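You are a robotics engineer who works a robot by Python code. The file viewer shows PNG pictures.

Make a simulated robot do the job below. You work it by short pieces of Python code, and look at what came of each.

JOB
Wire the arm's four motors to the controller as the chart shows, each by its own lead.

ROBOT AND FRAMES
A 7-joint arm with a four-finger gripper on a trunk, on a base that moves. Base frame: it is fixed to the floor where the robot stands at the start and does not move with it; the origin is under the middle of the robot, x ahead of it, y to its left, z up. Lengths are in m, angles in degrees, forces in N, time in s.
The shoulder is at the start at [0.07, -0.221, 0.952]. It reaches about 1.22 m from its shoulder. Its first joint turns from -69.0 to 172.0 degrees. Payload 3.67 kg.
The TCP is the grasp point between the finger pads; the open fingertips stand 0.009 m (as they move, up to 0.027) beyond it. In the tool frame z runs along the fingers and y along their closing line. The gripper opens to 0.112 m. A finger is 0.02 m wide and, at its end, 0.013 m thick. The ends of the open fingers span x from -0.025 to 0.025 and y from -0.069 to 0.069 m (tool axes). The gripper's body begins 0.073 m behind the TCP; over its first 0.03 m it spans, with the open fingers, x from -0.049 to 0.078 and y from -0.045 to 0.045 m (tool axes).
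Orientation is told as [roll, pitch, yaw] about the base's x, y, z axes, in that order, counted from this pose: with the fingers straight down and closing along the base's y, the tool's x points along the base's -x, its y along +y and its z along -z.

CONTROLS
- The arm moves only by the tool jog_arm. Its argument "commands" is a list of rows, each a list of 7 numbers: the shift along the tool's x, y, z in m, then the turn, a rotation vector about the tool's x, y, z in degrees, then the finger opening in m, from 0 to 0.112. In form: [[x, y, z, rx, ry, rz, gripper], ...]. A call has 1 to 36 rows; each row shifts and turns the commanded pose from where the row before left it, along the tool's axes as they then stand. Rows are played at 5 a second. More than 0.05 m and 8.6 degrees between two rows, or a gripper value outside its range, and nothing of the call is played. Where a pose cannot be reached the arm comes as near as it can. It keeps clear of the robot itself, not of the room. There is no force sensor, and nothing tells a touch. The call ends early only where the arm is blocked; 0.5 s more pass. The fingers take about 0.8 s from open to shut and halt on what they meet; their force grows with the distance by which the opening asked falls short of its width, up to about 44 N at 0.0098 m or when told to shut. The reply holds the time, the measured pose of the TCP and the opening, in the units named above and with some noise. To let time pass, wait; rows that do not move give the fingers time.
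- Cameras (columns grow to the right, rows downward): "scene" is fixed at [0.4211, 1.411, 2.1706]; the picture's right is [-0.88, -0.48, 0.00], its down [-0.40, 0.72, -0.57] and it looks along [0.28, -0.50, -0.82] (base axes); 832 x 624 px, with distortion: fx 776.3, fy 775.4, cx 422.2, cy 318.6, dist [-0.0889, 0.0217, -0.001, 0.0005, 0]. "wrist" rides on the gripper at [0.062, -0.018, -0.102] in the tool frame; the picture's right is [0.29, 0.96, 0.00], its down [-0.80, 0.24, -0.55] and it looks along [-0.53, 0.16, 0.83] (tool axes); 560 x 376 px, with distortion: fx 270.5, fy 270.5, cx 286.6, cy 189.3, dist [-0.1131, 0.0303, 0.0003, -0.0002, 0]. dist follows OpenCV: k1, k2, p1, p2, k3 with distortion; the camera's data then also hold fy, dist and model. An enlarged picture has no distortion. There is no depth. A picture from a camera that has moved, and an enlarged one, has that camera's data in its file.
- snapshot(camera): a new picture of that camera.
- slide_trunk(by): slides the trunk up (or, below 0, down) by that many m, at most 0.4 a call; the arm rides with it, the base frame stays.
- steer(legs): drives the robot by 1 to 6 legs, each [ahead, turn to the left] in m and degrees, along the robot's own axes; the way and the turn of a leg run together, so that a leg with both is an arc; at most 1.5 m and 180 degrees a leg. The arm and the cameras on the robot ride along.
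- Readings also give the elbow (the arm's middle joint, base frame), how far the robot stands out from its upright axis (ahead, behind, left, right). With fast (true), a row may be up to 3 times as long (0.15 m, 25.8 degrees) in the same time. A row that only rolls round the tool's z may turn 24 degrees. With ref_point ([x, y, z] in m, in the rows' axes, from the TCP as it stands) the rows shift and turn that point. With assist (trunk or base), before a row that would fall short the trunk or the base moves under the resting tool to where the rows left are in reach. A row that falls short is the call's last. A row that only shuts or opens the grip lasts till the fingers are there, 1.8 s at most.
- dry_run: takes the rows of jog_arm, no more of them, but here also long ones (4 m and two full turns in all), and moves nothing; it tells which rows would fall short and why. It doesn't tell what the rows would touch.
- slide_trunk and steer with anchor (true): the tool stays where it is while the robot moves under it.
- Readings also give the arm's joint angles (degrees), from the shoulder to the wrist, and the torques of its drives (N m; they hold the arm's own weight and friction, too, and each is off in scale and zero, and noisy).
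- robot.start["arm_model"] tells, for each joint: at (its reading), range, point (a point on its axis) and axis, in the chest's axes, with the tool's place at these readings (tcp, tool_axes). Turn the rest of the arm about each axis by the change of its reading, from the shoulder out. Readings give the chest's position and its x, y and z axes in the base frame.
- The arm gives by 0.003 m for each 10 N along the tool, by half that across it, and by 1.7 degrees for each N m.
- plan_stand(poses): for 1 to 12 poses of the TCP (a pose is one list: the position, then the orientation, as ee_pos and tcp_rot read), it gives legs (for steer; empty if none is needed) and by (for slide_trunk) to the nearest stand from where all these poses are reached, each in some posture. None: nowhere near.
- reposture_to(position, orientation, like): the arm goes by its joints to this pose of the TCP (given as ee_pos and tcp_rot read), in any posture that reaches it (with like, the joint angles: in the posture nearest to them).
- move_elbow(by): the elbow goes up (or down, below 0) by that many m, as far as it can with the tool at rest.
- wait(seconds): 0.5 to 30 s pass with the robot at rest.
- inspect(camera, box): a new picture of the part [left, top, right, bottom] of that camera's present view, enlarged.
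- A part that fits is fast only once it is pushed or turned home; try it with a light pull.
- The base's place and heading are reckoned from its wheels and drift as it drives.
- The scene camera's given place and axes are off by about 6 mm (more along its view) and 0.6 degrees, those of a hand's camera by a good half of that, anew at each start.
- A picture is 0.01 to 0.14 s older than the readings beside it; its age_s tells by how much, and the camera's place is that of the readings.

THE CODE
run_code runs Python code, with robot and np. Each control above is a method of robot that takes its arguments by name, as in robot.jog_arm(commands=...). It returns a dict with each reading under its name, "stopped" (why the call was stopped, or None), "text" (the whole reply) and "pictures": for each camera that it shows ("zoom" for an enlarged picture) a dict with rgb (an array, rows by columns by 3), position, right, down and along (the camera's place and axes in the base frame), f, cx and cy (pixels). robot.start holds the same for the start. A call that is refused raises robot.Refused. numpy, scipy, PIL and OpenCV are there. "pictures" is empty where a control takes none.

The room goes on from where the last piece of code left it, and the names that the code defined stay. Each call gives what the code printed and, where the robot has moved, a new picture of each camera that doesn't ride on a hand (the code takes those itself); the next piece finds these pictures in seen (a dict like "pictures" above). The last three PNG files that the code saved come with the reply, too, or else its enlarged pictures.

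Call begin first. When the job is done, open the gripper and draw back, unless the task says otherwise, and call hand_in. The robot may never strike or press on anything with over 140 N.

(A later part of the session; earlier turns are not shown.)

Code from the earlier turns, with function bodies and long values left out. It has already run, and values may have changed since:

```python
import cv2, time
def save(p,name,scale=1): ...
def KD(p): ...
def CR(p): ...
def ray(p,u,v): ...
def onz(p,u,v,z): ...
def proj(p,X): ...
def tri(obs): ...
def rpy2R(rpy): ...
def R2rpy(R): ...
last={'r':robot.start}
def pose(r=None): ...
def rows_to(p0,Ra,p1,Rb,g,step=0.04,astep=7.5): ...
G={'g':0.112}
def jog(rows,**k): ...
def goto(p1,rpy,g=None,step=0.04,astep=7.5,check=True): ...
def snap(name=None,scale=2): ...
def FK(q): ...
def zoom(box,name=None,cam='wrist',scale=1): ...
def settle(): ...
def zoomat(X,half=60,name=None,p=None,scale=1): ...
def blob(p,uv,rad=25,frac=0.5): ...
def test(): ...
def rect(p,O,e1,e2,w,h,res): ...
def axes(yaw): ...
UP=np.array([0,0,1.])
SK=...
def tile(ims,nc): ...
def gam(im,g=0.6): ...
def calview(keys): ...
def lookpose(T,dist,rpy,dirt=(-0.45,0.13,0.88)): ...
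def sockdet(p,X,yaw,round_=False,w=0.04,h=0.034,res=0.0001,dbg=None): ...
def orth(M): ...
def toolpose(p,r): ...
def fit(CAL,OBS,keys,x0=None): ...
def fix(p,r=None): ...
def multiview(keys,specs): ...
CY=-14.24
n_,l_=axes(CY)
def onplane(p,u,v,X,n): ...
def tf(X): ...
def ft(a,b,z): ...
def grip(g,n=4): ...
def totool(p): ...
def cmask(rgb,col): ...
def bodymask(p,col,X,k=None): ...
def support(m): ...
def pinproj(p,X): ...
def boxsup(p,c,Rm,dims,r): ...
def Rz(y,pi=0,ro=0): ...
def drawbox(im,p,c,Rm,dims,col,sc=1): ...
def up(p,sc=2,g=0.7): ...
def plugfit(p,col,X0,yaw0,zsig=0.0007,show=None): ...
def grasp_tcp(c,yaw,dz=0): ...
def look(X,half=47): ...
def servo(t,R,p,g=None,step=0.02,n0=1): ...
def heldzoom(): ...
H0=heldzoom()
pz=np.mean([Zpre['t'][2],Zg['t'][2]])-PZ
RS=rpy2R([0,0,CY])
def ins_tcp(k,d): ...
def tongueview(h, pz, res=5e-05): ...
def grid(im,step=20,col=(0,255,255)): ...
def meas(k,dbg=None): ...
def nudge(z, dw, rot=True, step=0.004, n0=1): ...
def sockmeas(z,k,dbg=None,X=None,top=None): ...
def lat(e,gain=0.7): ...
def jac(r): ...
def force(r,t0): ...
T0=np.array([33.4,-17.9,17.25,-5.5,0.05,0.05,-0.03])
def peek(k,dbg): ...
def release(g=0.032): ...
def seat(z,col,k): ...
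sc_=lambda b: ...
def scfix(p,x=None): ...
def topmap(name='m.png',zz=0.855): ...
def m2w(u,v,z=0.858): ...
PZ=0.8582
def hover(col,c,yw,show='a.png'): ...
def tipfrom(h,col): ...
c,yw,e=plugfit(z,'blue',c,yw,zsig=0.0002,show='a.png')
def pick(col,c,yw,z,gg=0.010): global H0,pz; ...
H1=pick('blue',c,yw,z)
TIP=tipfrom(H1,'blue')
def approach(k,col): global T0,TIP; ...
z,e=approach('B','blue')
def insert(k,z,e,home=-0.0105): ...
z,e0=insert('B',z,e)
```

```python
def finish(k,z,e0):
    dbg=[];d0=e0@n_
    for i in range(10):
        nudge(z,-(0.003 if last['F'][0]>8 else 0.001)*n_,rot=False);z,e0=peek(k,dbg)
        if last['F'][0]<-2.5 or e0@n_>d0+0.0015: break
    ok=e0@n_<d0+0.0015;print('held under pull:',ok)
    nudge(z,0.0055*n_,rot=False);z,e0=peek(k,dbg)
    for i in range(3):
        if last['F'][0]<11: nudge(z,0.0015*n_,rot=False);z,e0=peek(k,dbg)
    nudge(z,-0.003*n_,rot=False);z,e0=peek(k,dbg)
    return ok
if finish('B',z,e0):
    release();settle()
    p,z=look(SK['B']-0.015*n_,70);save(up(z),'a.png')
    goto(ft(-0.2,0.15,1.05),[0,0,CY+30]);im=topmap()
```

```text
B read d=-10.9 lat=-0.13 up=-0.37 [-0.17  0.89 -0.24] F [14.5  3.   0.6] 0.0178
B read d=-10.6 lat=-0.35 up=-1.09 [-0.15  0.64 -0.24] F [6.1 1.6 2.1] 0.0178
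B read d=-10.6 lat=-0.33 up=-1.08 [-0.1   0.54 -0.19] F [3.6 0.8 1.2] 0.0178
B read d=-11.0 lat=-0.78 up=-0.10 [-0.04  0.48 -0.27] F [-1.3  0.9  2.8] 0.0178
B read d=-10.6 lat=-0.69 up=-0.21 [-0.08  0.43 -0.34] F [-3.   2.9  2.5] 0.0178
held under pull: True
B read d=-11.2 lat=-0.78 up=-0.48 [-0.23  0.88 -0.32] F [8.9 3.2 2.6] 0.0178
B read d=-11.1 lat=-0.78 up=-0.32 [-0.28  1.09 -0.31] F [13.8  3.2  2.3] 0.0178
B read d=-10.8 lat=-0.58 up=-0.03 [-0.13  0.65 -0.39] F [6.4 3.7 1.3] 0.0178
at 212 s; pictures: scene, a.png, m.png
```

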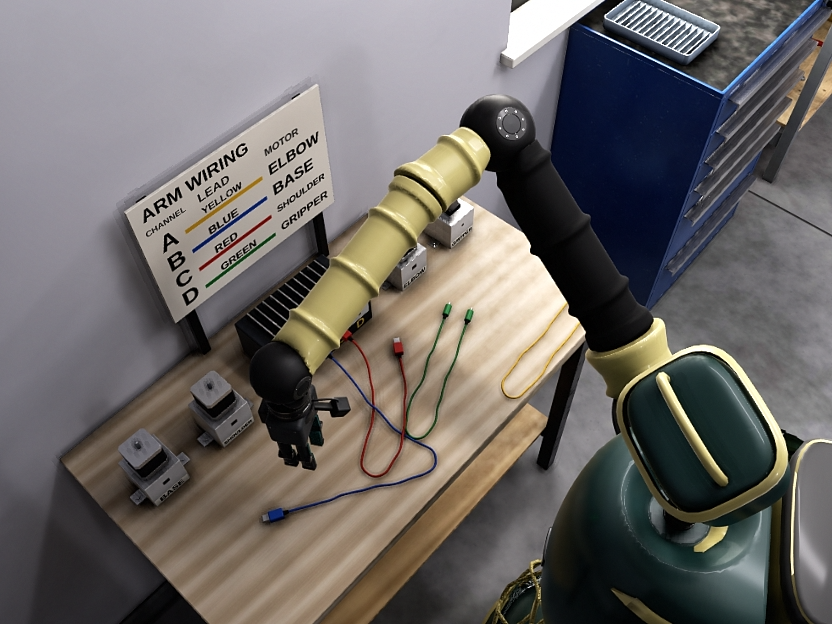

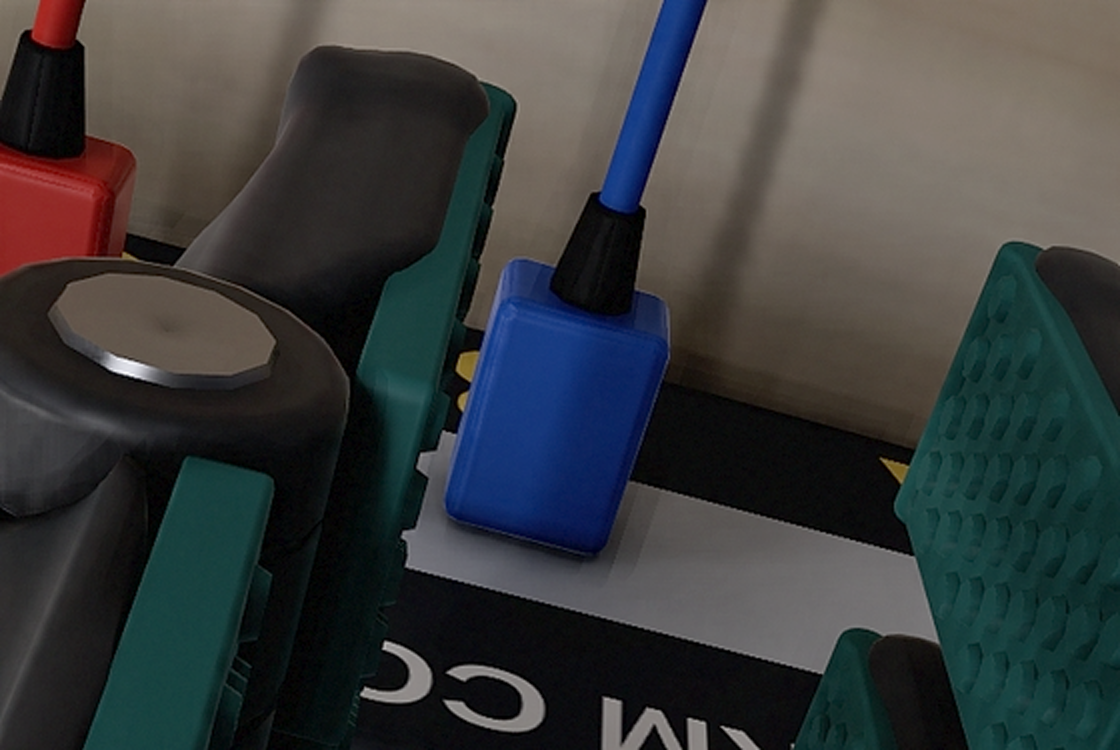

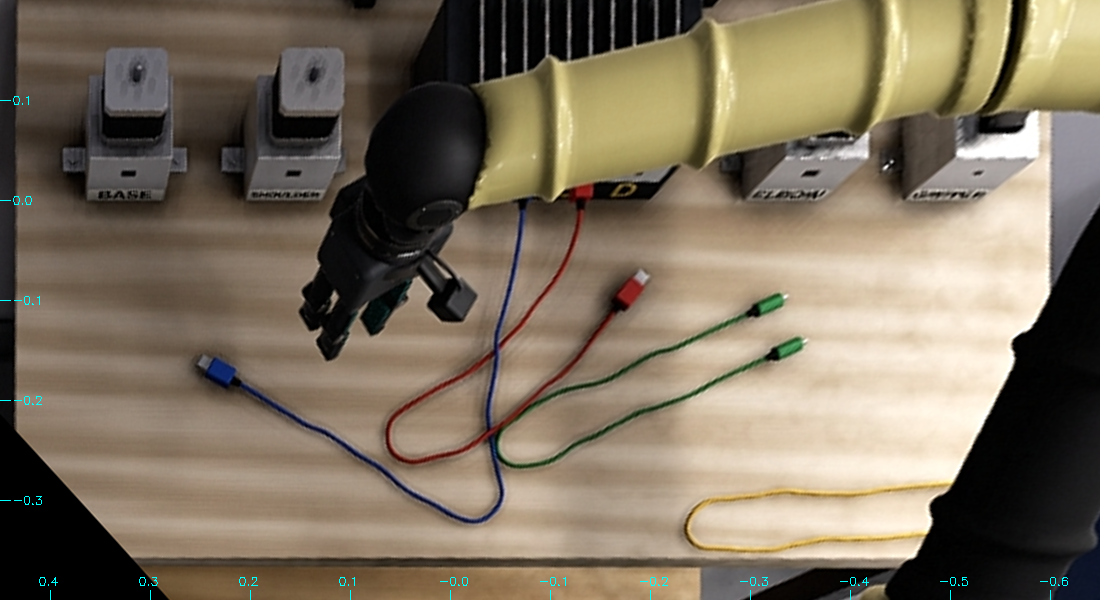

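```python
c,yw,z=hover('red',m2w(628,292),CY-42)
```

```text
[0.8892 0.659  0.8582] -52.12 0.31
[148.8, 62.1, 28.7, 127.7, -74.0, -71.6, 112.5] [0.6169, 0.2923, 1.2796]
[0.8876 0.658  0.8576] -52.19 0.39 [-0.0155  0.0032  0.0561]
at 217 s; pictures: scene, a.png, b.png
```

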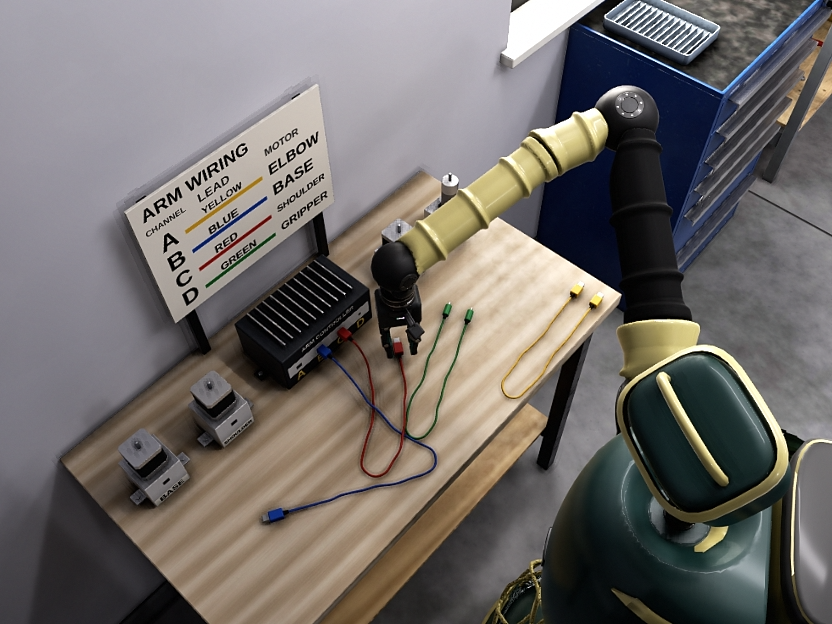

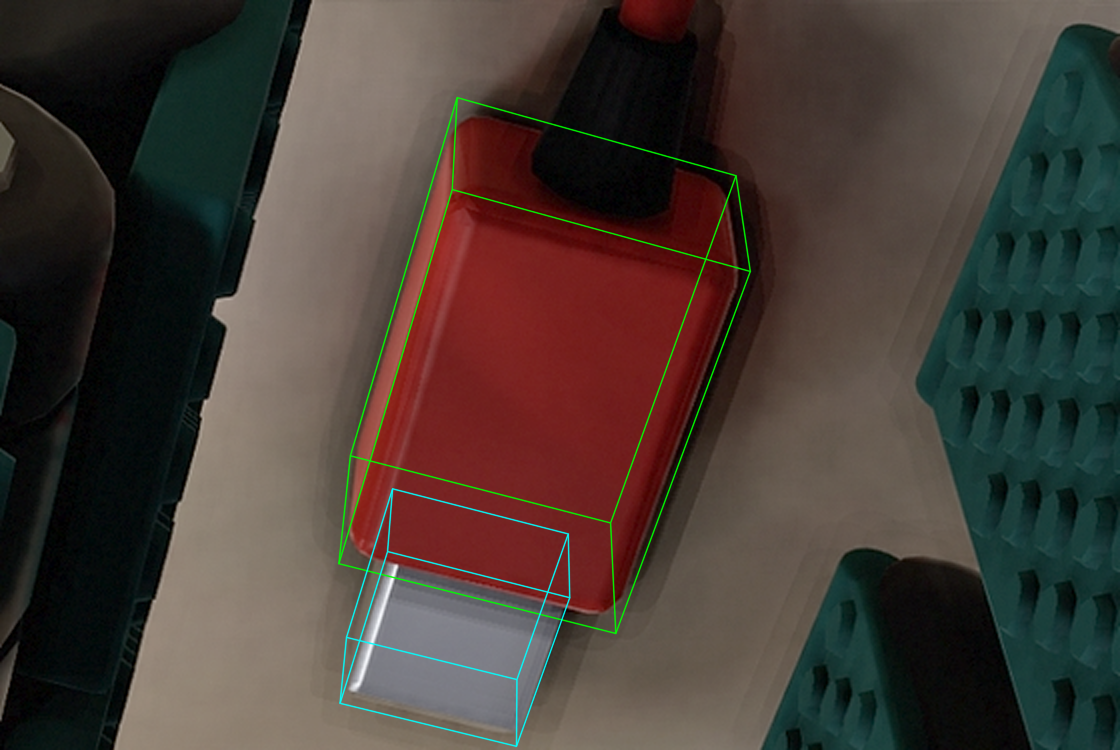

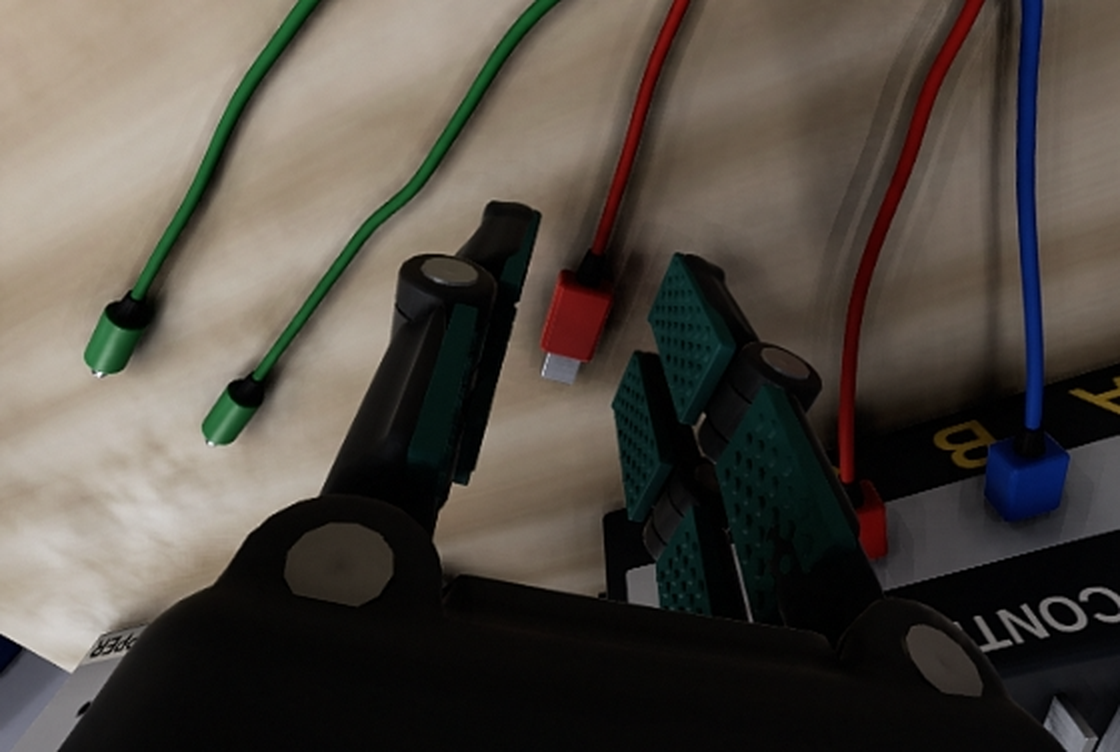

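```python
H1=pick('red',c,yw,z);TIP=tipfrom(H1,'red');print(TIP,tipfrom(H0,'red'))
if abs(TIP[0]-tipfrom(H0,'red')[0])<0.0007:
    goto(ft(-0.14,-0.10,0.98),[0,0,CY-30],step=0.01,astep=3)
    goto(ft(-0.15,0.02,1.0),[0,0,CY-10],step=0.012,astep=3);settle();print(tipfrom(heldzoom(),'red'))
    snap('b.png')
```

```text
plug in tool [-0.0171  0.      0.0205] [ -0.136   -0.2414 -52.1264] [27.1, -21.68, 16.18, -4.49, 0.11, 0.11, 0.01]
gap 0.0179 pz 0.020677594156625845 [26.97, -22.86, 15.42, -4.34, 0.06, 0.15, -0.01]
0.0179 [26.84, -22.73, 15.86, -4.38, 0.04, -0.03, -0.05]
0.0179 [26.93, -23.12, 16.12, -4.38, -0.08, 0.21, 0.01]
0.0179 [26.38, -23.48, 15.5, -5.18, 0.11, 0.18, -0.04]
[-0.042  -0.0004  0.0207] [-0.042  -0.0004  0.0207]
[-0.042  -0.0004  0.0207]
at 232 s; pictures: scene, a.png, b.png
```

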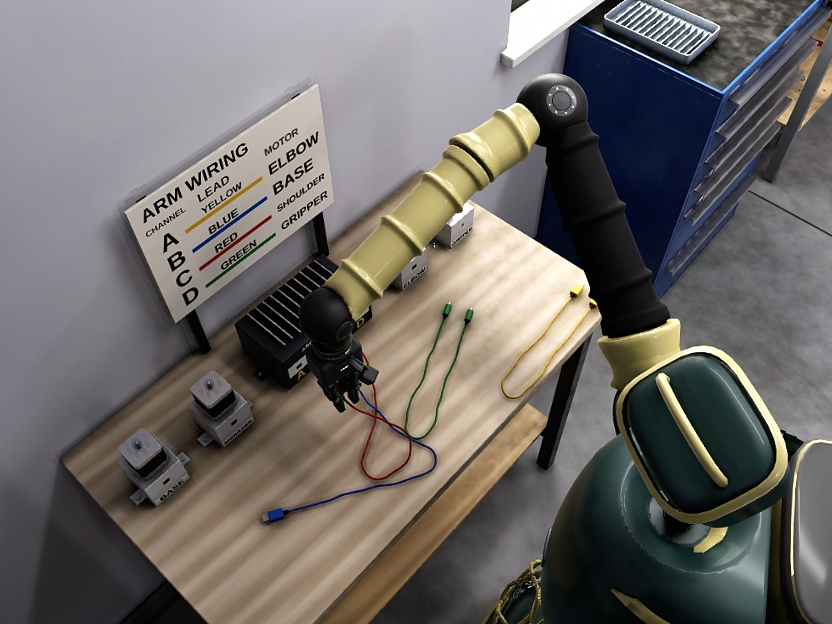

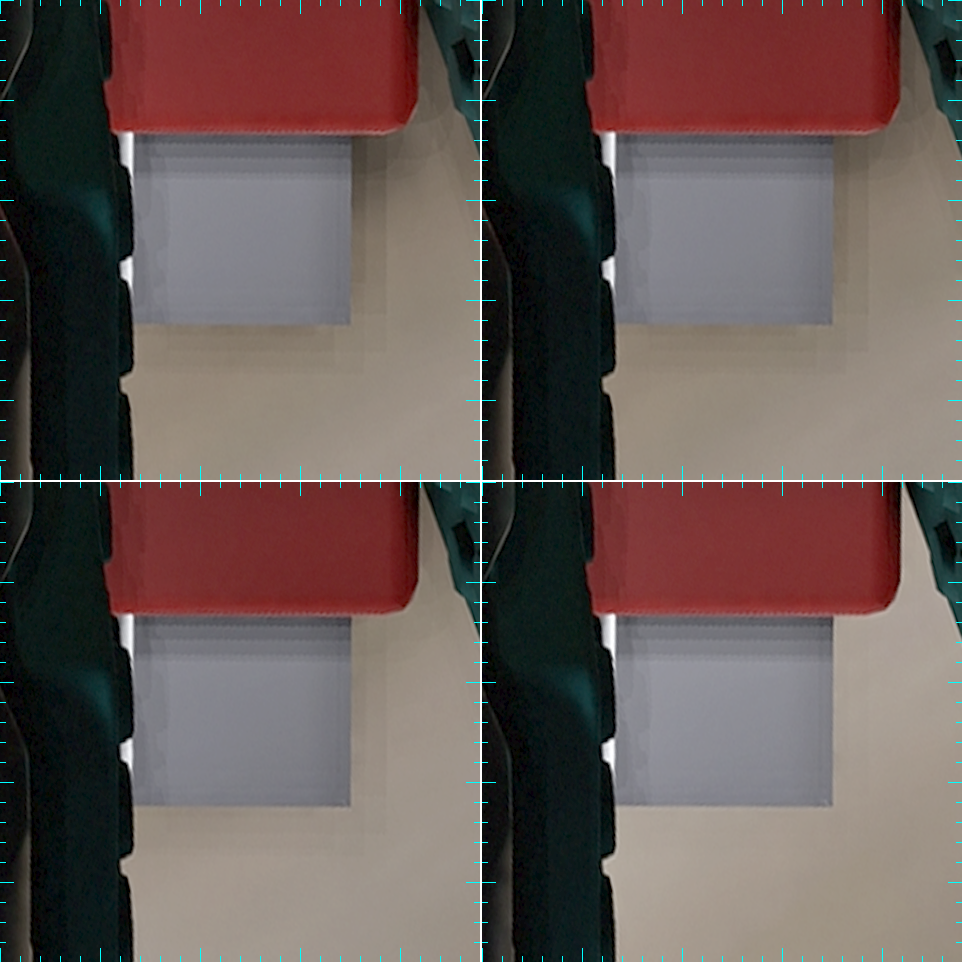

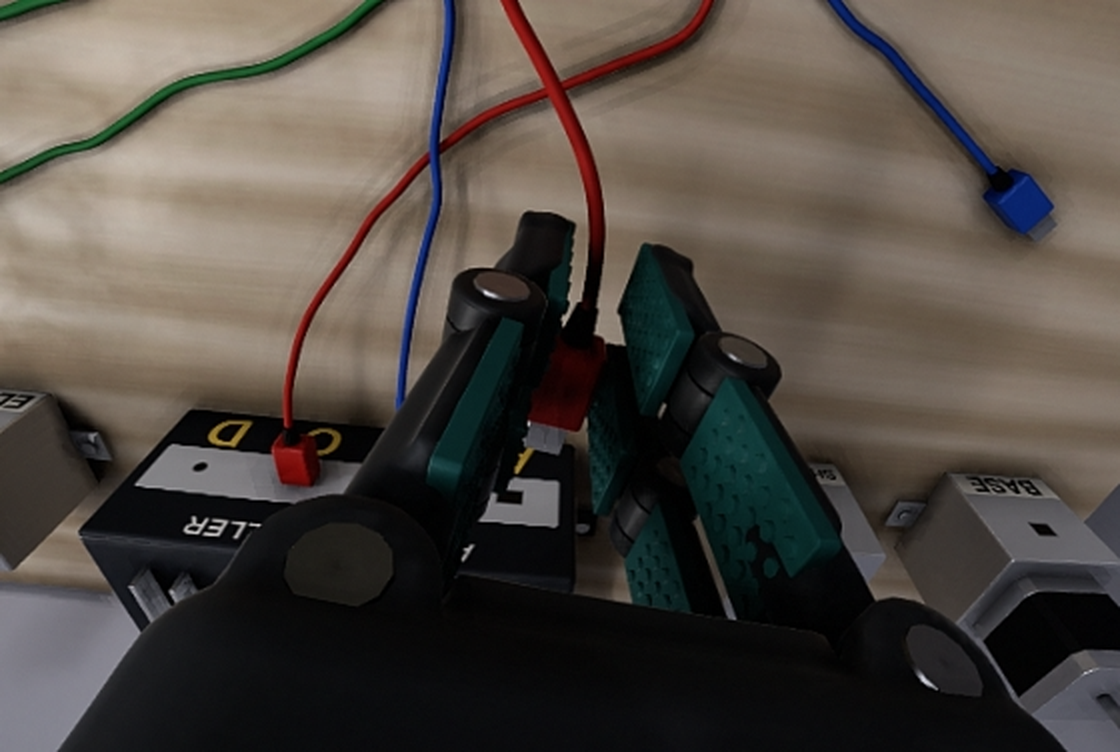

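```python
goto(ins_tcp('S',0.07)+0.04*UP,RS,step=0.012,astep=4)
goto(ins_tcp('S',0.05),RS,step=0.012,astep=4)
z,e=approach('S','red');p=snap('b.png')
save(robot.inspect(camera='scene',box=[150,320,330,470])['pictures']['zoom'],'c.png')
```

```text
tip [-0.042  -0.0004  0.0207] [-0.042  -0.0004  0.0207]
S vis d=25.5 lat=-0.87 up=-0.19 sc=0.98 | read d=25.7 lat=-0.74 up=0.14 | rpy [ 0.15 -0.41  0.47]
S vis d=16.8 lat=0.59 up=-0.83 sc=0.97 | read d=16.6 lat=0.53 up=-1.03 | rpy [-0.22  0.12 -0.04]
S vis d=12.3 lat=-0.40 up=-0.17 sc=0.98 | read d=11.8 lat=0.64 up=-0.48 | rpy [-0.24  0.01  0.01]
S vis d=8.8 lat=0.83 up=0.90 sc=0.96 | read d=8.6 lat=1.93 up=0.85 | rpy [-0.15  0.08 -0.05]
S vis d=5.8 lat=-0.73 up=0.41 sc=0.94 | read d=5.4 lat=-0.05 up=0.12 | rpy [-0.13 -0.07 -0.08]
at 244 s; pictures: scene, a.png, b.png, c.png
```

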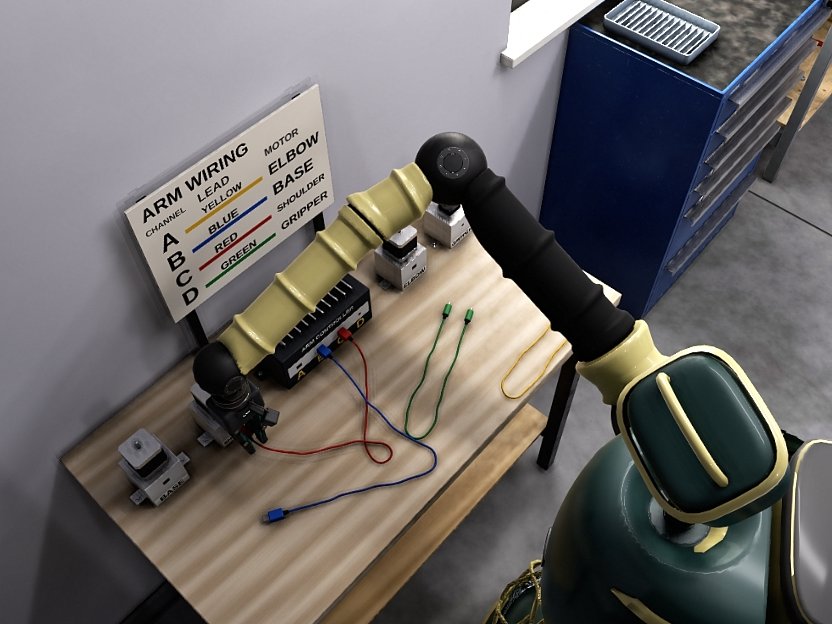

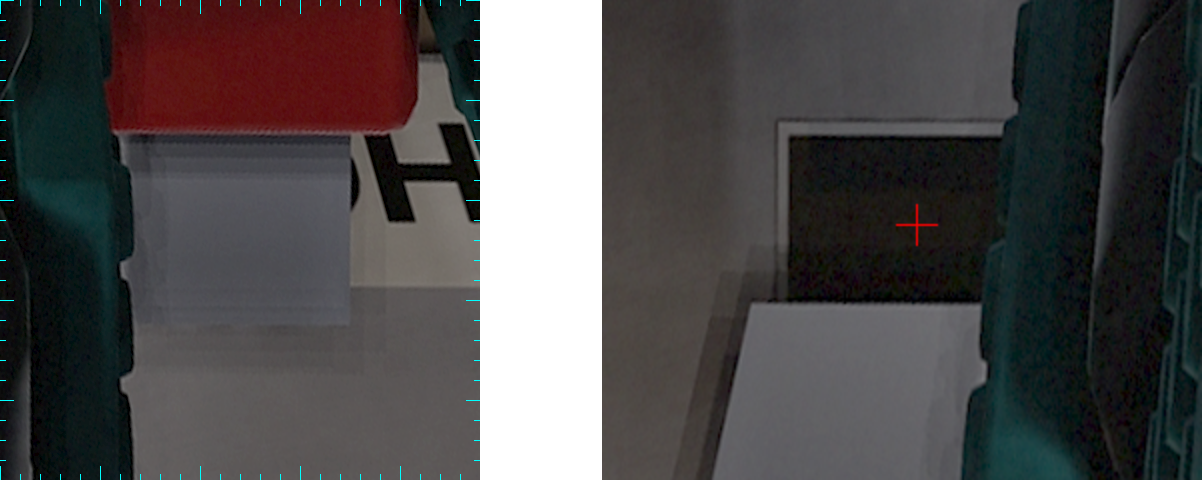

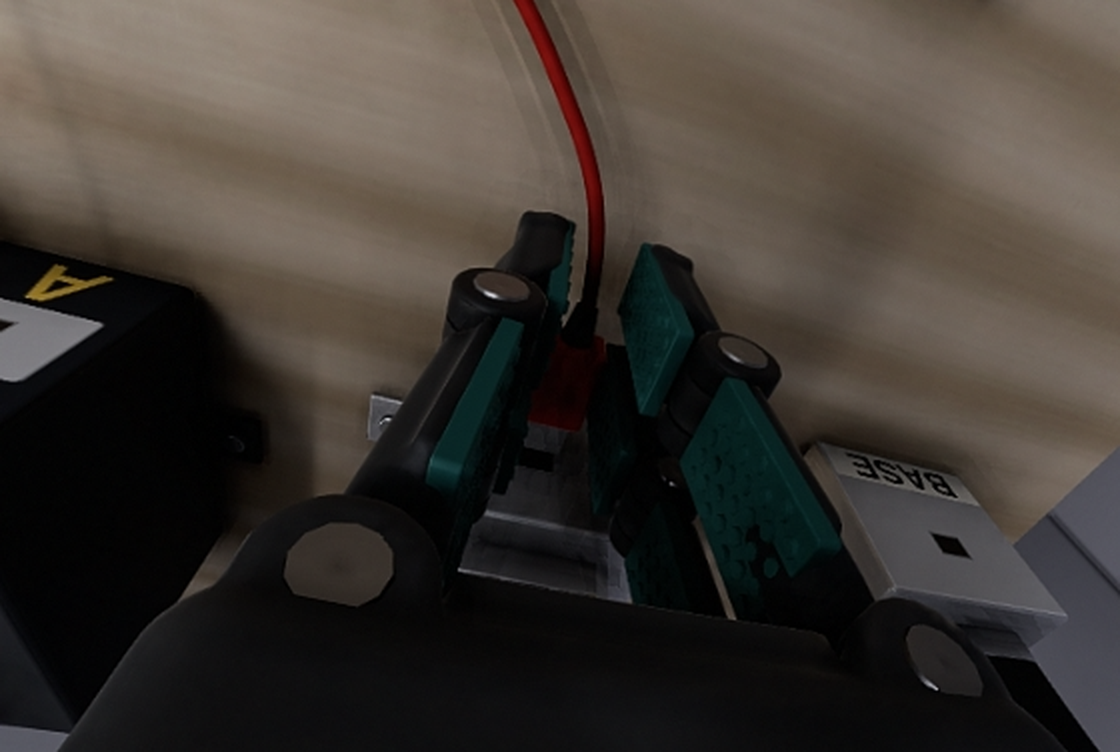

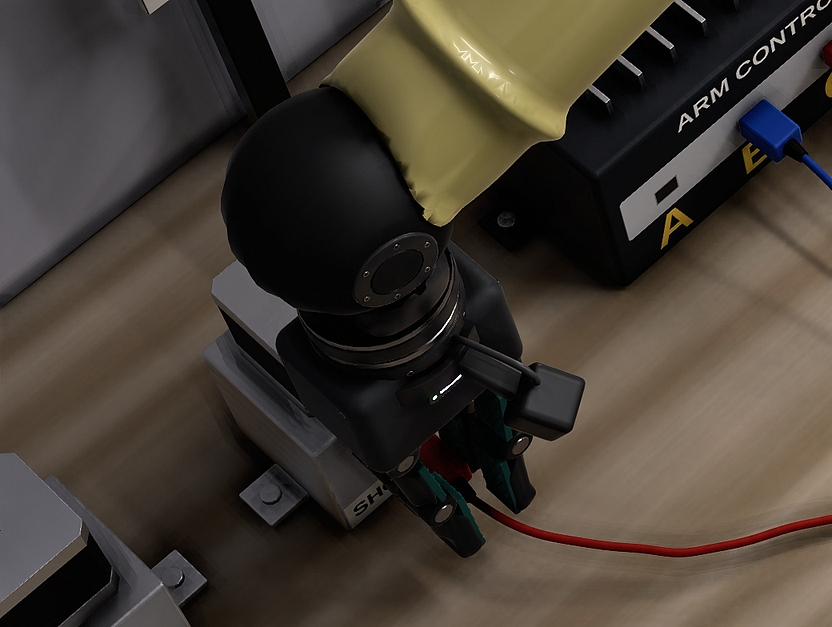

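```python
def insert(k,z,e,home=-0.0105):
    dbg=[]
    nudge(z,max(e@n_-0.004,0.001)*n_+lat(e,0.5),rot=False);z,e,sc=meas(k)
    if sc<0.82: e=SK[k]-z['t']-z['R']@TIP; e=(e@n_)*n_
    nudge(z,max(e@n_-0.0015,0.001)*n_+lat(e,0.5),rot=False);z,e0=peek(k,dbg)
    for i in range(14):
        d=e0@n_;F=last['F']
        if d>-0.003 and F[0]>10: print('BLOCKED EARLY');break
        if F[0]>18: break
        nudge(z,(0.002 if d>-0.002 or d<-0.008 else 0.003)*n_,rot=False);z,e0=peek(k,dbg)
    save(tile(dbg[:3]+dbg[-1:],2),'a.png')
    save(grid(gam(rect(z,SK[k]+0.008*UP,-l_,-UP,0.04,0.05,0.0001),0.4),10),'b.png',1.5)
    return z,e0
z,e0=insert('S',z,e)
```

```text
S vis d=4.1 lat=-0.11 up=-0.54 sc=0.88 | read d=3.5 lat=-0.17 up=-1.06 | rpy [-0.17  0.15 -0.13]
S read d=-0.1 lat=-0.26 up=0.33 [-0.06  0.08 -0.02] F [-0.4 -0.1  0.4] 0.0179
S read d=-1.3 lat=-0.06 up=-0.08 [-0.1   0.02 -0.11] F [ 2.3  0.9 -1.2] 0.0179
S read d=-1.9 lat=0.79 up=-0.25 [-0.22  0.11 -0.01] F [ 2.7  0.6 -0.9] 0.0179
S read d=-4.0 lat=0.41 up=-0.43 [-0.08  0.1  -0.13] F [ 3.4  0.9 -0.4] 0.0179
S read d=-6.4 lat=0.61 up=-0.18 [-0.12  0.3   0.02] F [5.6 0.2 0.1] 0.0179
S read d=-7.4 lat=0.46 up=-0.48 [-0.2   0.57 -0.13] F [11.   1.5  0.5] 0.0179
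S read d=-11.2 lat=0.31 up=-0.69 [-0.23  0.6  -0.08] F [ 9.3 -0.1  0.3] 0.0179
S read d=-11.6 lat=0.17 up=-0.50 [-0.2   0.71  0.04] F [15.8  2.2 -1.9] 0.0179
S read d=-11.7 lat=-0.21 up=-0.08 [-0.26  0.84 -0.01] F [19.7  2.9 -1.6] 0.0179
at 255 s; pictures: scene, a.png, b.png
```

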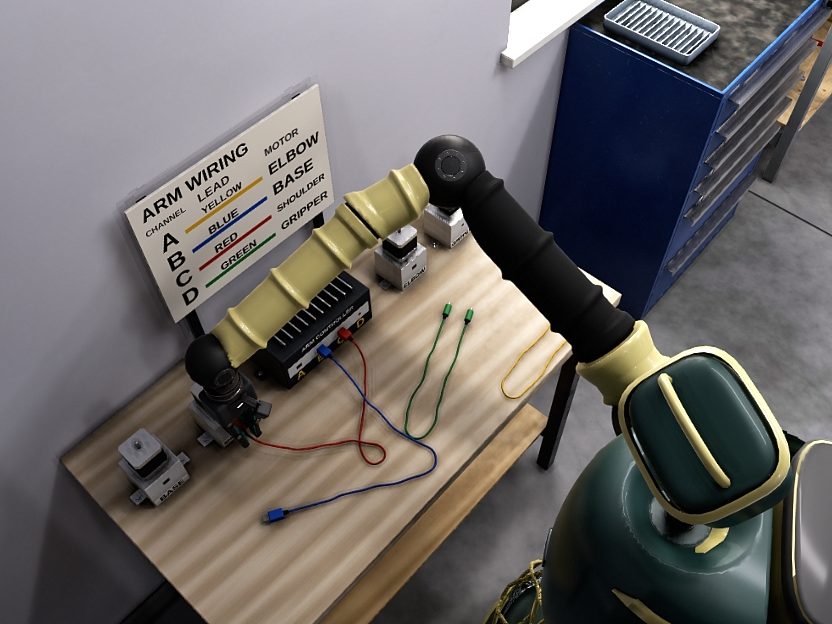

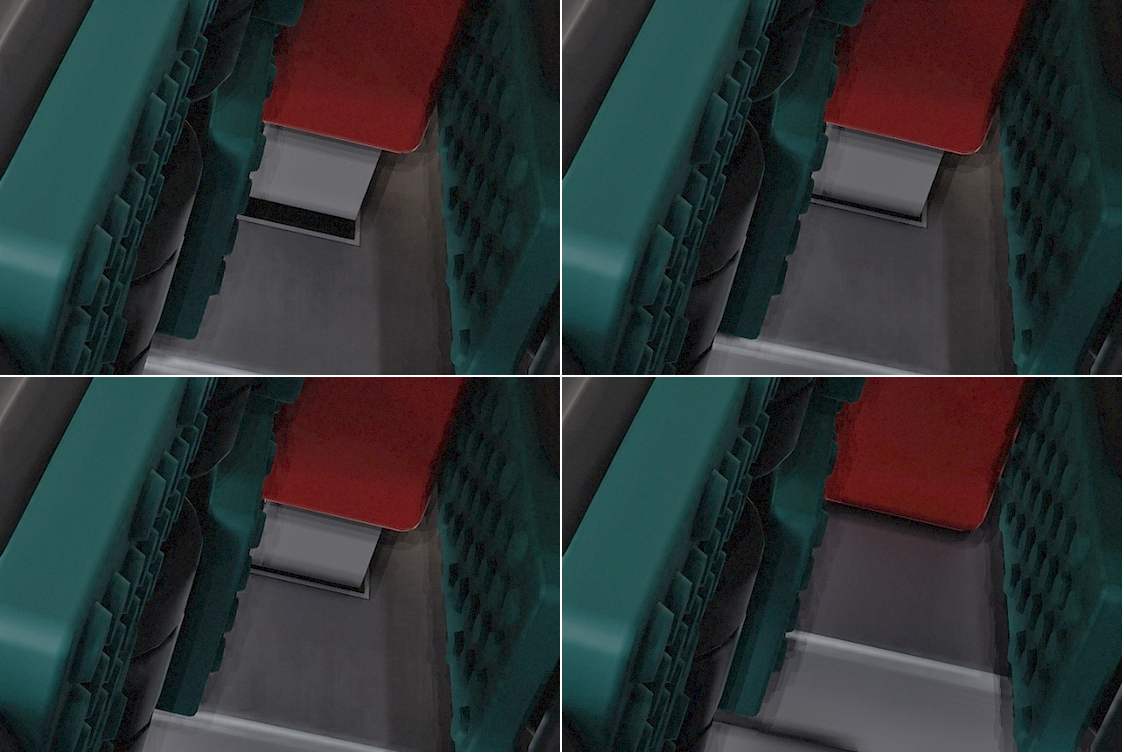

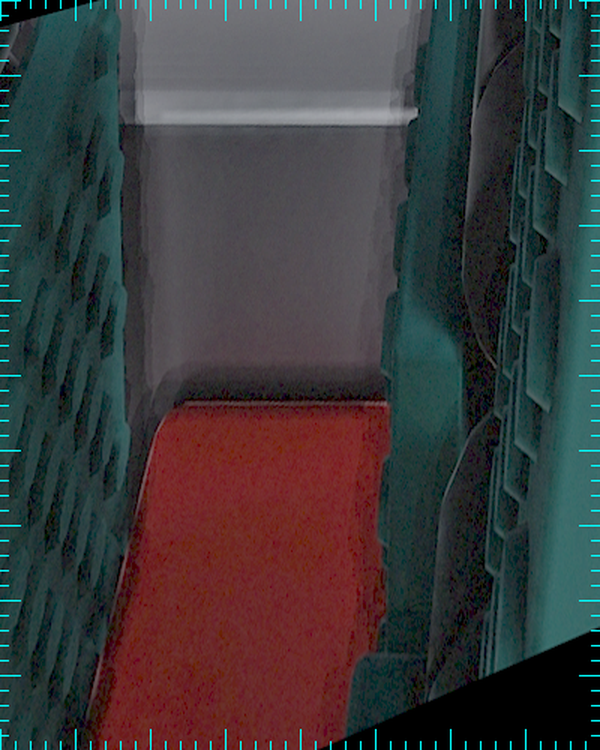

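```python
if finish('S',z,e0):
    release();settle()
    p,z=look(SK['S']-0.015*n_,70);save(up(z),'c.png')
    goto(ft(-0.1,0.19,1.02),RS)
    c,yw,z=hover('blue',m2w(218,371),CY+60)
```

```text
S read d=-11.5 lat=-0.49 up=-0.31 [-0.16  0.79  0.07] F [12.9  1.2 -0.8] 0.0179
S read d=-12.1 lat=0.03 up=-0.42 [-0.13  0.5   0.04] F [5.2 0.8 1.5] 0.0179
S read d=-11.5 lat=-0.02 up=-1.20 [-0.07  0.01 -0.02] F [ 1.8 -0.3 -2.1] 0.0179
S read d=-12.3 lat=0.07 up=-0.62 [-0.17 -0.06 -0.1 ] F [ 0.   0.8 -2.1] 0.0179
S read d=-11.5 lat=1.89 up=0.39 [-0.17 -0.17  0.08] F [-3.  -0.8 -2.7] 0.0179
held under pull: True
S read d=-12.0 lat=1.97 up=-0.75 [-0.38  0.41 -0.3 ] F [ 8.9  3.6 -0. ] 0.0179
S read d=-12.4 lat=1.26 up=-0.26 [-0.26  0.94 -0.12] F [14.9  2.9 -0.1] 0.0179
S read d=-12.1 lat=1.45 up=-0.27 [-0.13  0.54 -0.28] F [ 8.4  2.2 -2.1] 0.0179
[0.9116 1.0728 0.8581] 46.65 0.29
[119.5, 23.3, 62.5, 108.9, -67.4, -68.6, 39.0] [0.8297, 0.6099, 1.3011]
[0.9118 1.0734 0.8563] 46.64 0.68 [-0.018   0.001   0.0589]
at 272 s; pictures: scene, c.png, a.png, b.png
```

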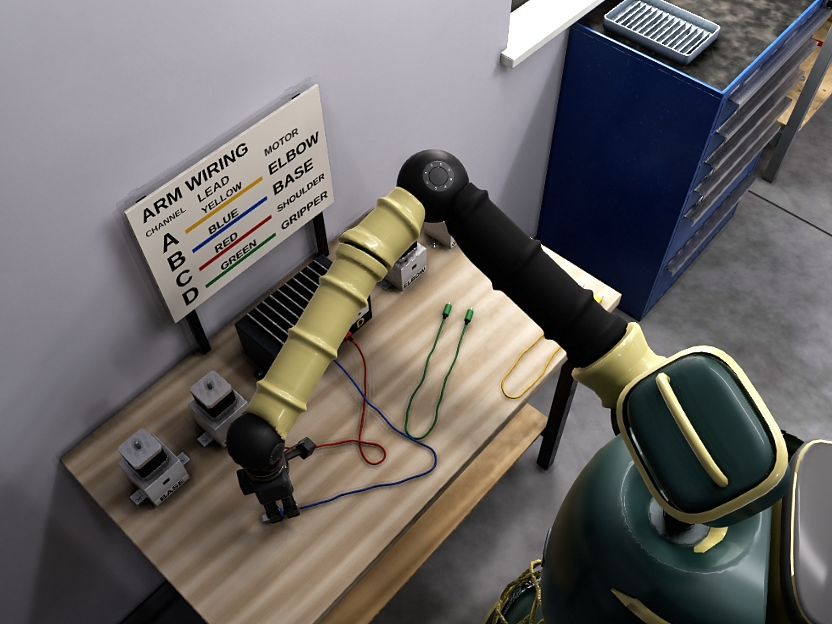

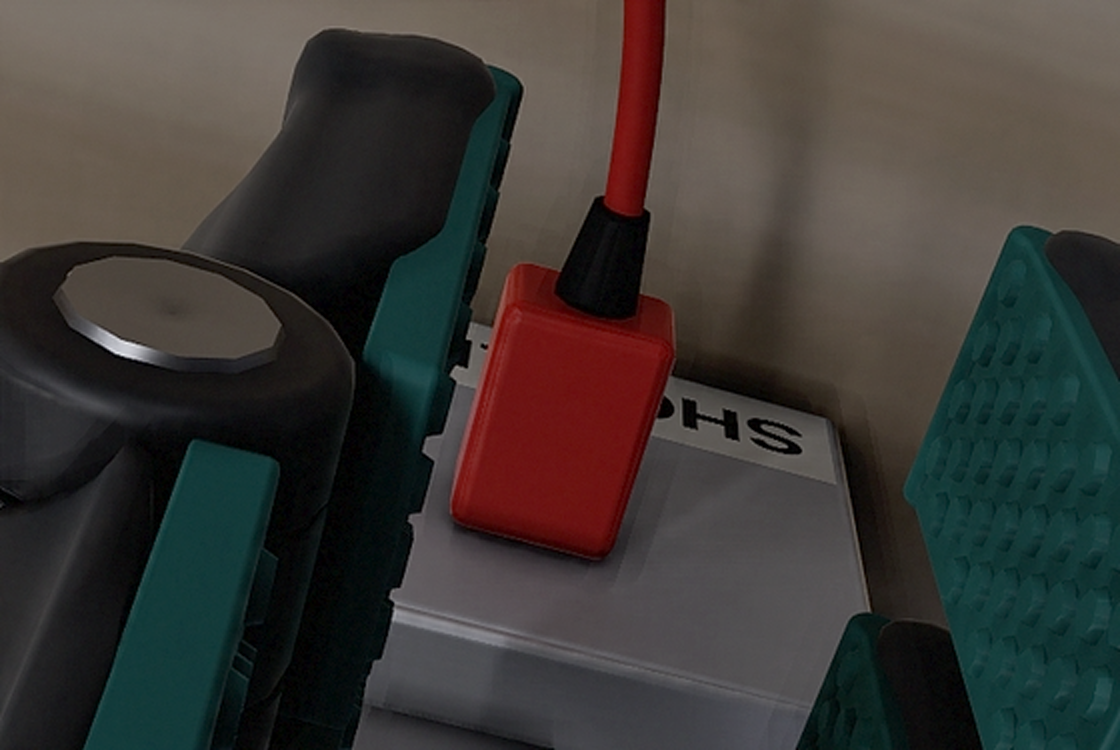

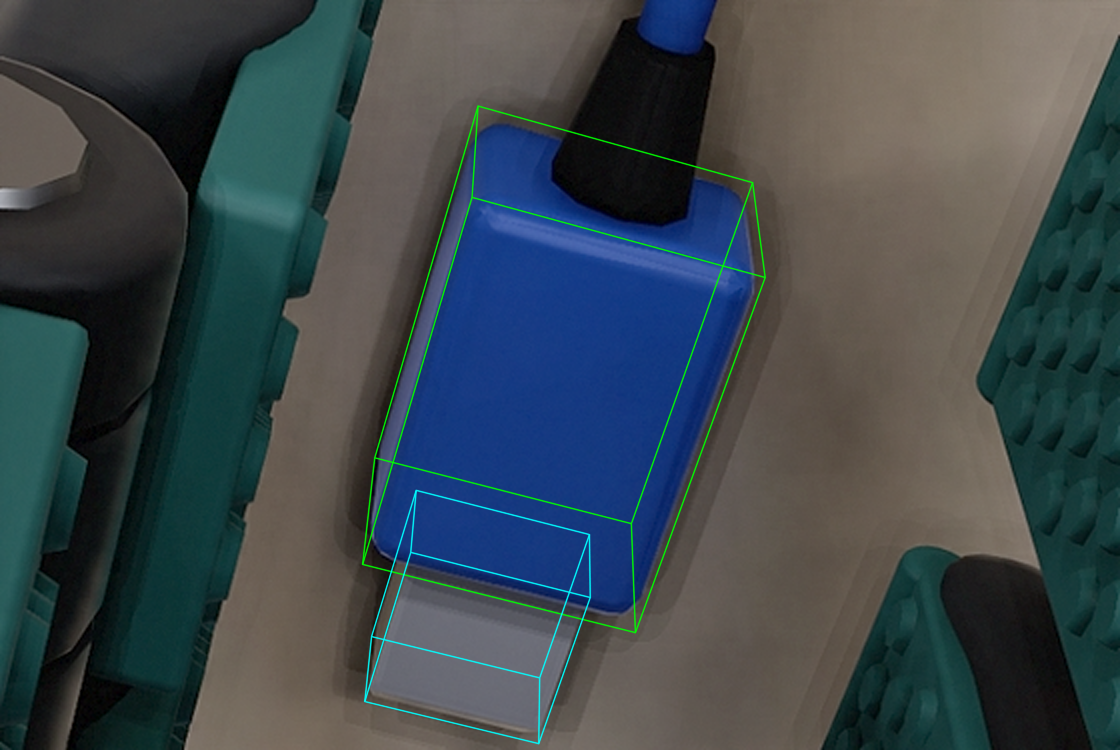

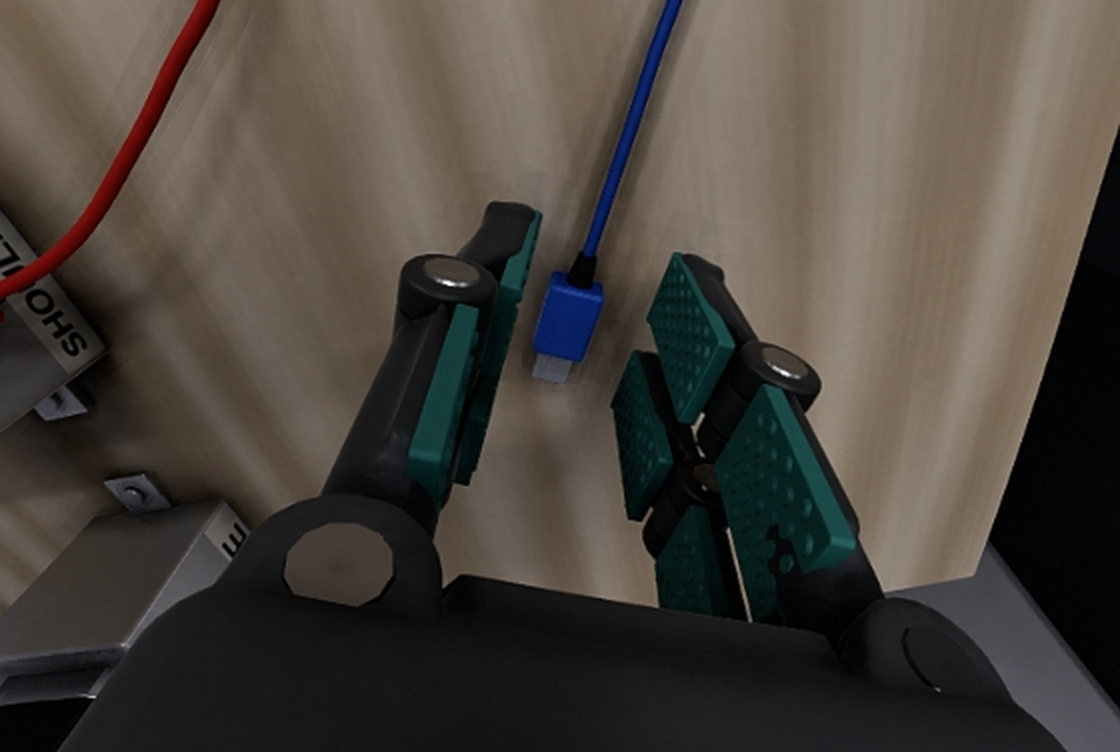

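```python
H1=pick('blue',c,yw,z);TIP=tipfrom(H1,'blue');print(TIP,tipfrom(H0,'blue'))
if abs(TIP[0]-tipfrom(H0,'blue')[0])<0.0007:
    goto(ins_tcp('Z',0.05),RS,step=0.005,astep=2.5);print(settle()['text'])
    z,e=approach('Z','blue');p=snap('b.png')
```

```text
plug in tool [-0.0176  0.0004  0.0197] [-0.1464  0.0236 46.411 ] [43.4, -0.16, 17.15, -5.77, 0.05, 0.08, -0.04]
gap 0.0183 pz 0.01936996002793767 [45.37, -0.2, 16.78, -5.81, -0.05, 0.08, -0.02]
0.0183 [44.25, -1.01, 16.75, -5.54, -0.03, 0.13, 0.01]
0.0183 [43.68, -0.09, 16.8, -6.63, -0.07, 0.16, -0.06]
0.0183 [43.67, -0.83, 17.02, -6.24, 0.1, 0.06, 0.07]
[-0.0419 -0.0004  0.0194] [-0.0419 -0.0004  0.0194]
time_s: 288.3
ee_pos: [1.0179, 1.1449, 0.9213]
tcp_rot: [0.0, 0.1, -14.1]
finger_gap: 0.0183
joint angles: [118.4, 10.5, 57.0, 85.2, -57.5, -68.5, 85.3]
joint torques: [50.52, 3.69, 16.76, -8.96, -0.01, 0.22, -0.08]
elbow: [0.8413, 0.7245, 1.2989]
trunk travel left (down, up): [-0.52, 0.32]
robot x, y, heading: [0.2629, 0.9041, 11.1]
stands out: [0.85, 0.28, 0.3, 0.378]
chest position: [0.2637, 0.9036, 1.0714]
chest axes: [[0.9814, 0.1921, -0.0002], [-0.1921, 0.9814, 0.0003], [0.0003, -0.0002, 1.0]]
tip [-0.0419 -0.0004  0.0194] [-0.042  -0.0004  0.0194]
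Z vis d=25.0 lat=0.04 up=1.26 sc=0.98 | read d=24.5 lat=0.96 up=0.89 | rpy [ 0.01  0.02 -0.47]
Z vis d=15.5 lat=-0.68 up=-0.59 sc=0.97 | read d=15.4 lat=0.06 up=-0.61 | rpy [ 0.19 -0.04  0.04]
Z vis d=11.8 lat=0.47 up=0.79 sc=0.98 | read d=11.4 lat=0.91 up=0.42 | rpy [ 0.11 -0.03  0.02]
Z vis d=9.3 lat=0.22 up=-0.74 sc=0.96 | read d=9.0 lat=0.95 up=-0.82 | rpy [ 0.05 -0.03  0.16]
Z vis d=5.4 lat=0.69 up=-0.61 sc=0.94 | read d=5.5 lat=0.72 up=-0.48 | rpy [-0.01  0.08  0.19]
at 295 s; pictures: scene, a.png, b.png
```

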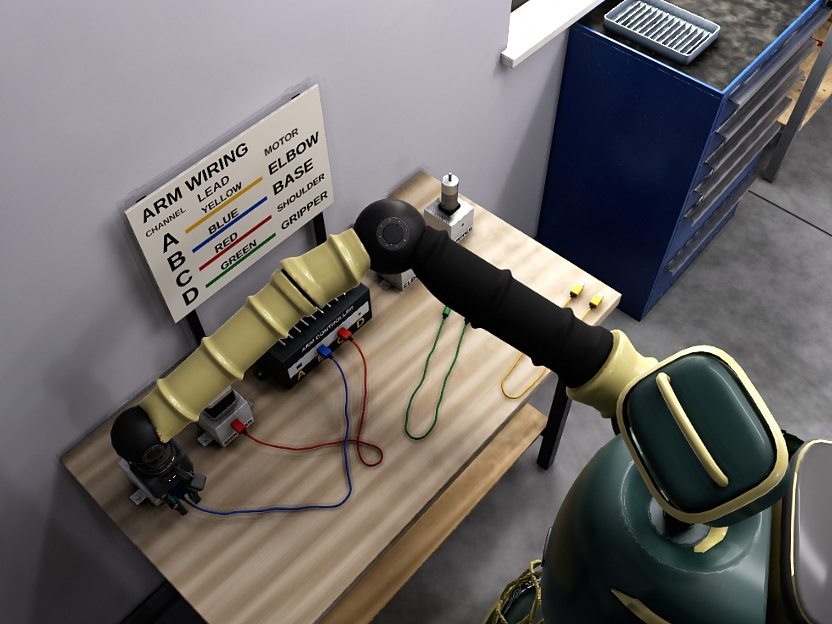

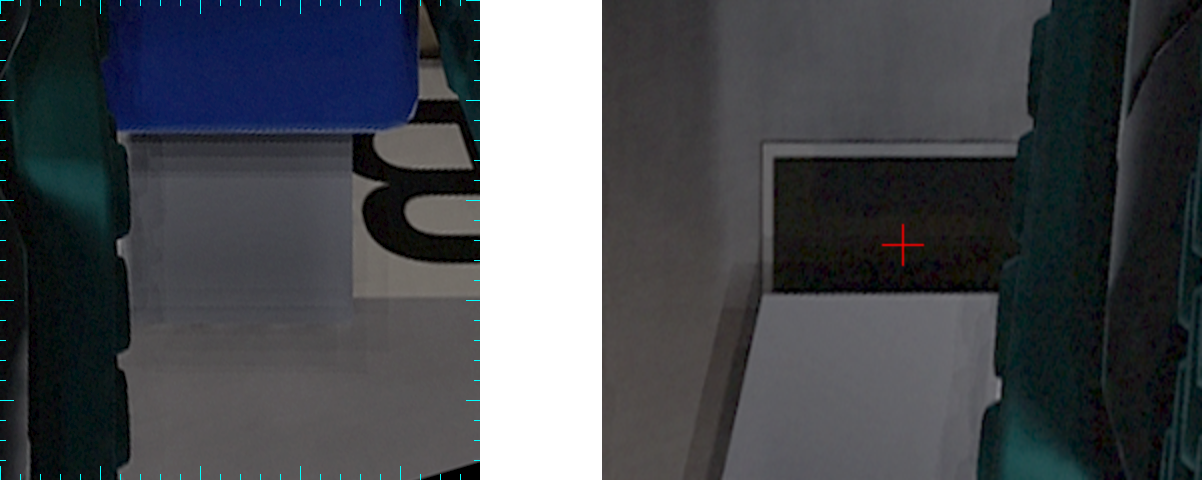

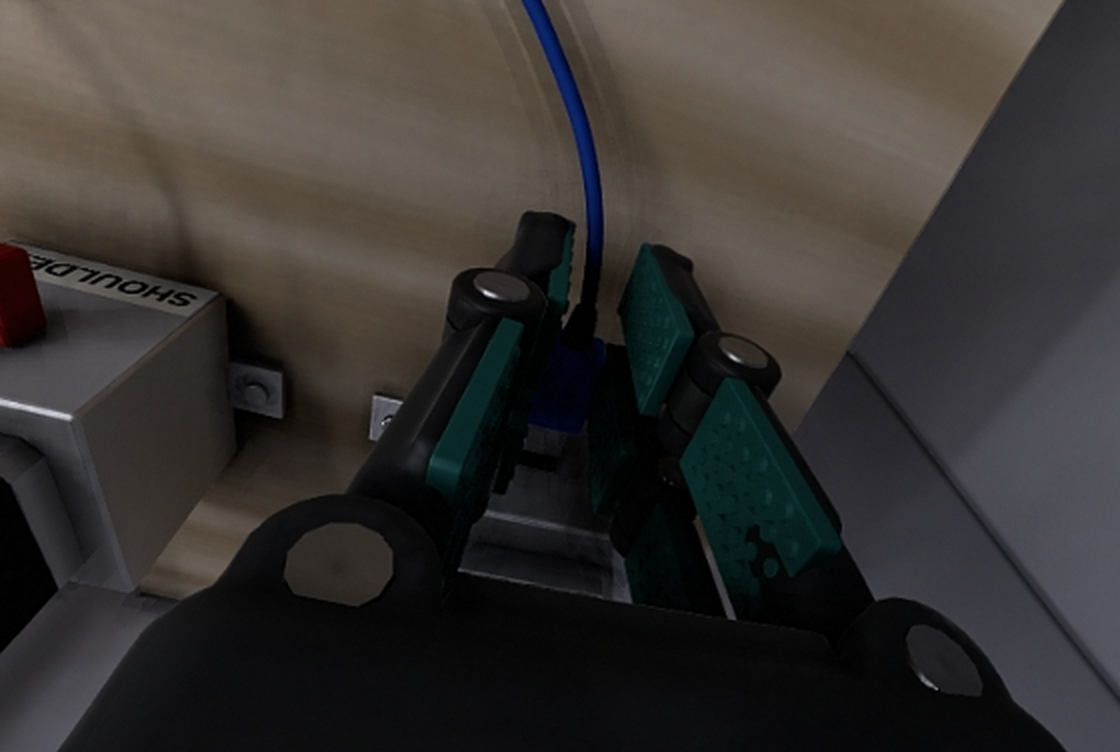

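```python
z,e0=insert('Z',z,e)
```

```text
Z vis d=3.7 lat=-0.33 up=-0.23 sc=0.88 | read d=3.5 lat=-0.74 up=-0.48 | rpy [0.15 0.02 0.12]
Z read d=2.2 lat=0.25 up=-1.11 [ 0.09 -0.05  0.07] F [-0.5  0.2  0.8] 0.0183
Z read d=0.2 lat=1.02 up=-1.72 [ 0.17 -0.05  0.09] F [-0.4 -0.6  1.1] 0.0183
Z read d=-0.4 lat=1.12 up=-1.25 [ 0.07 -0.12  0.08] F [ 1.8 -0.5 -1. ] 0.0183
Z read d=-1.4 lat=0.81 up=-0.21 [ 0.03 -0.14  0.05] F [ 3.  -0.2 -2.2] 0.0183
Z read d=-3.1 lat=0.37 up=-0.89 [ 0.03 -0.13  0.01] F [ 4.6  1.3 -2.4] 0.0183
Z read d=-5.7 lat=0.97 up=-1.41 [-0.04  0.17 -0.04] F [ 6.4  1.6 -0.3] 0.0183
Z read d=-7.2 lat=0.51 up=-0.85 [-0.05  0.22  0.05] F [10.9  1.2 -1.3] 0.0183
Z read d=-11.0 lat=0.08 up=-1.23 [0.16 0.14 0.17] F [ 8.5  0.5 -0.2] 0.0183
Z read d=-12.0 lat=0.46 up=-0.22 [-0.05  0.4   0.14] F [10.7  2.8  0.5] 0.0183
Z read d=-11.1 lat=1.12 up=-0.70 [-0.05  0.58  0.04] F [16.   2.6  0.9] 0.0183
Z read d=-11.2 lat=-0.14 up=-1.23 [-0.1   0.74  0.09] F [23.4  3.  -0.8] 0.0183
at 308 s; pictures: scene, a.png, b.png
```

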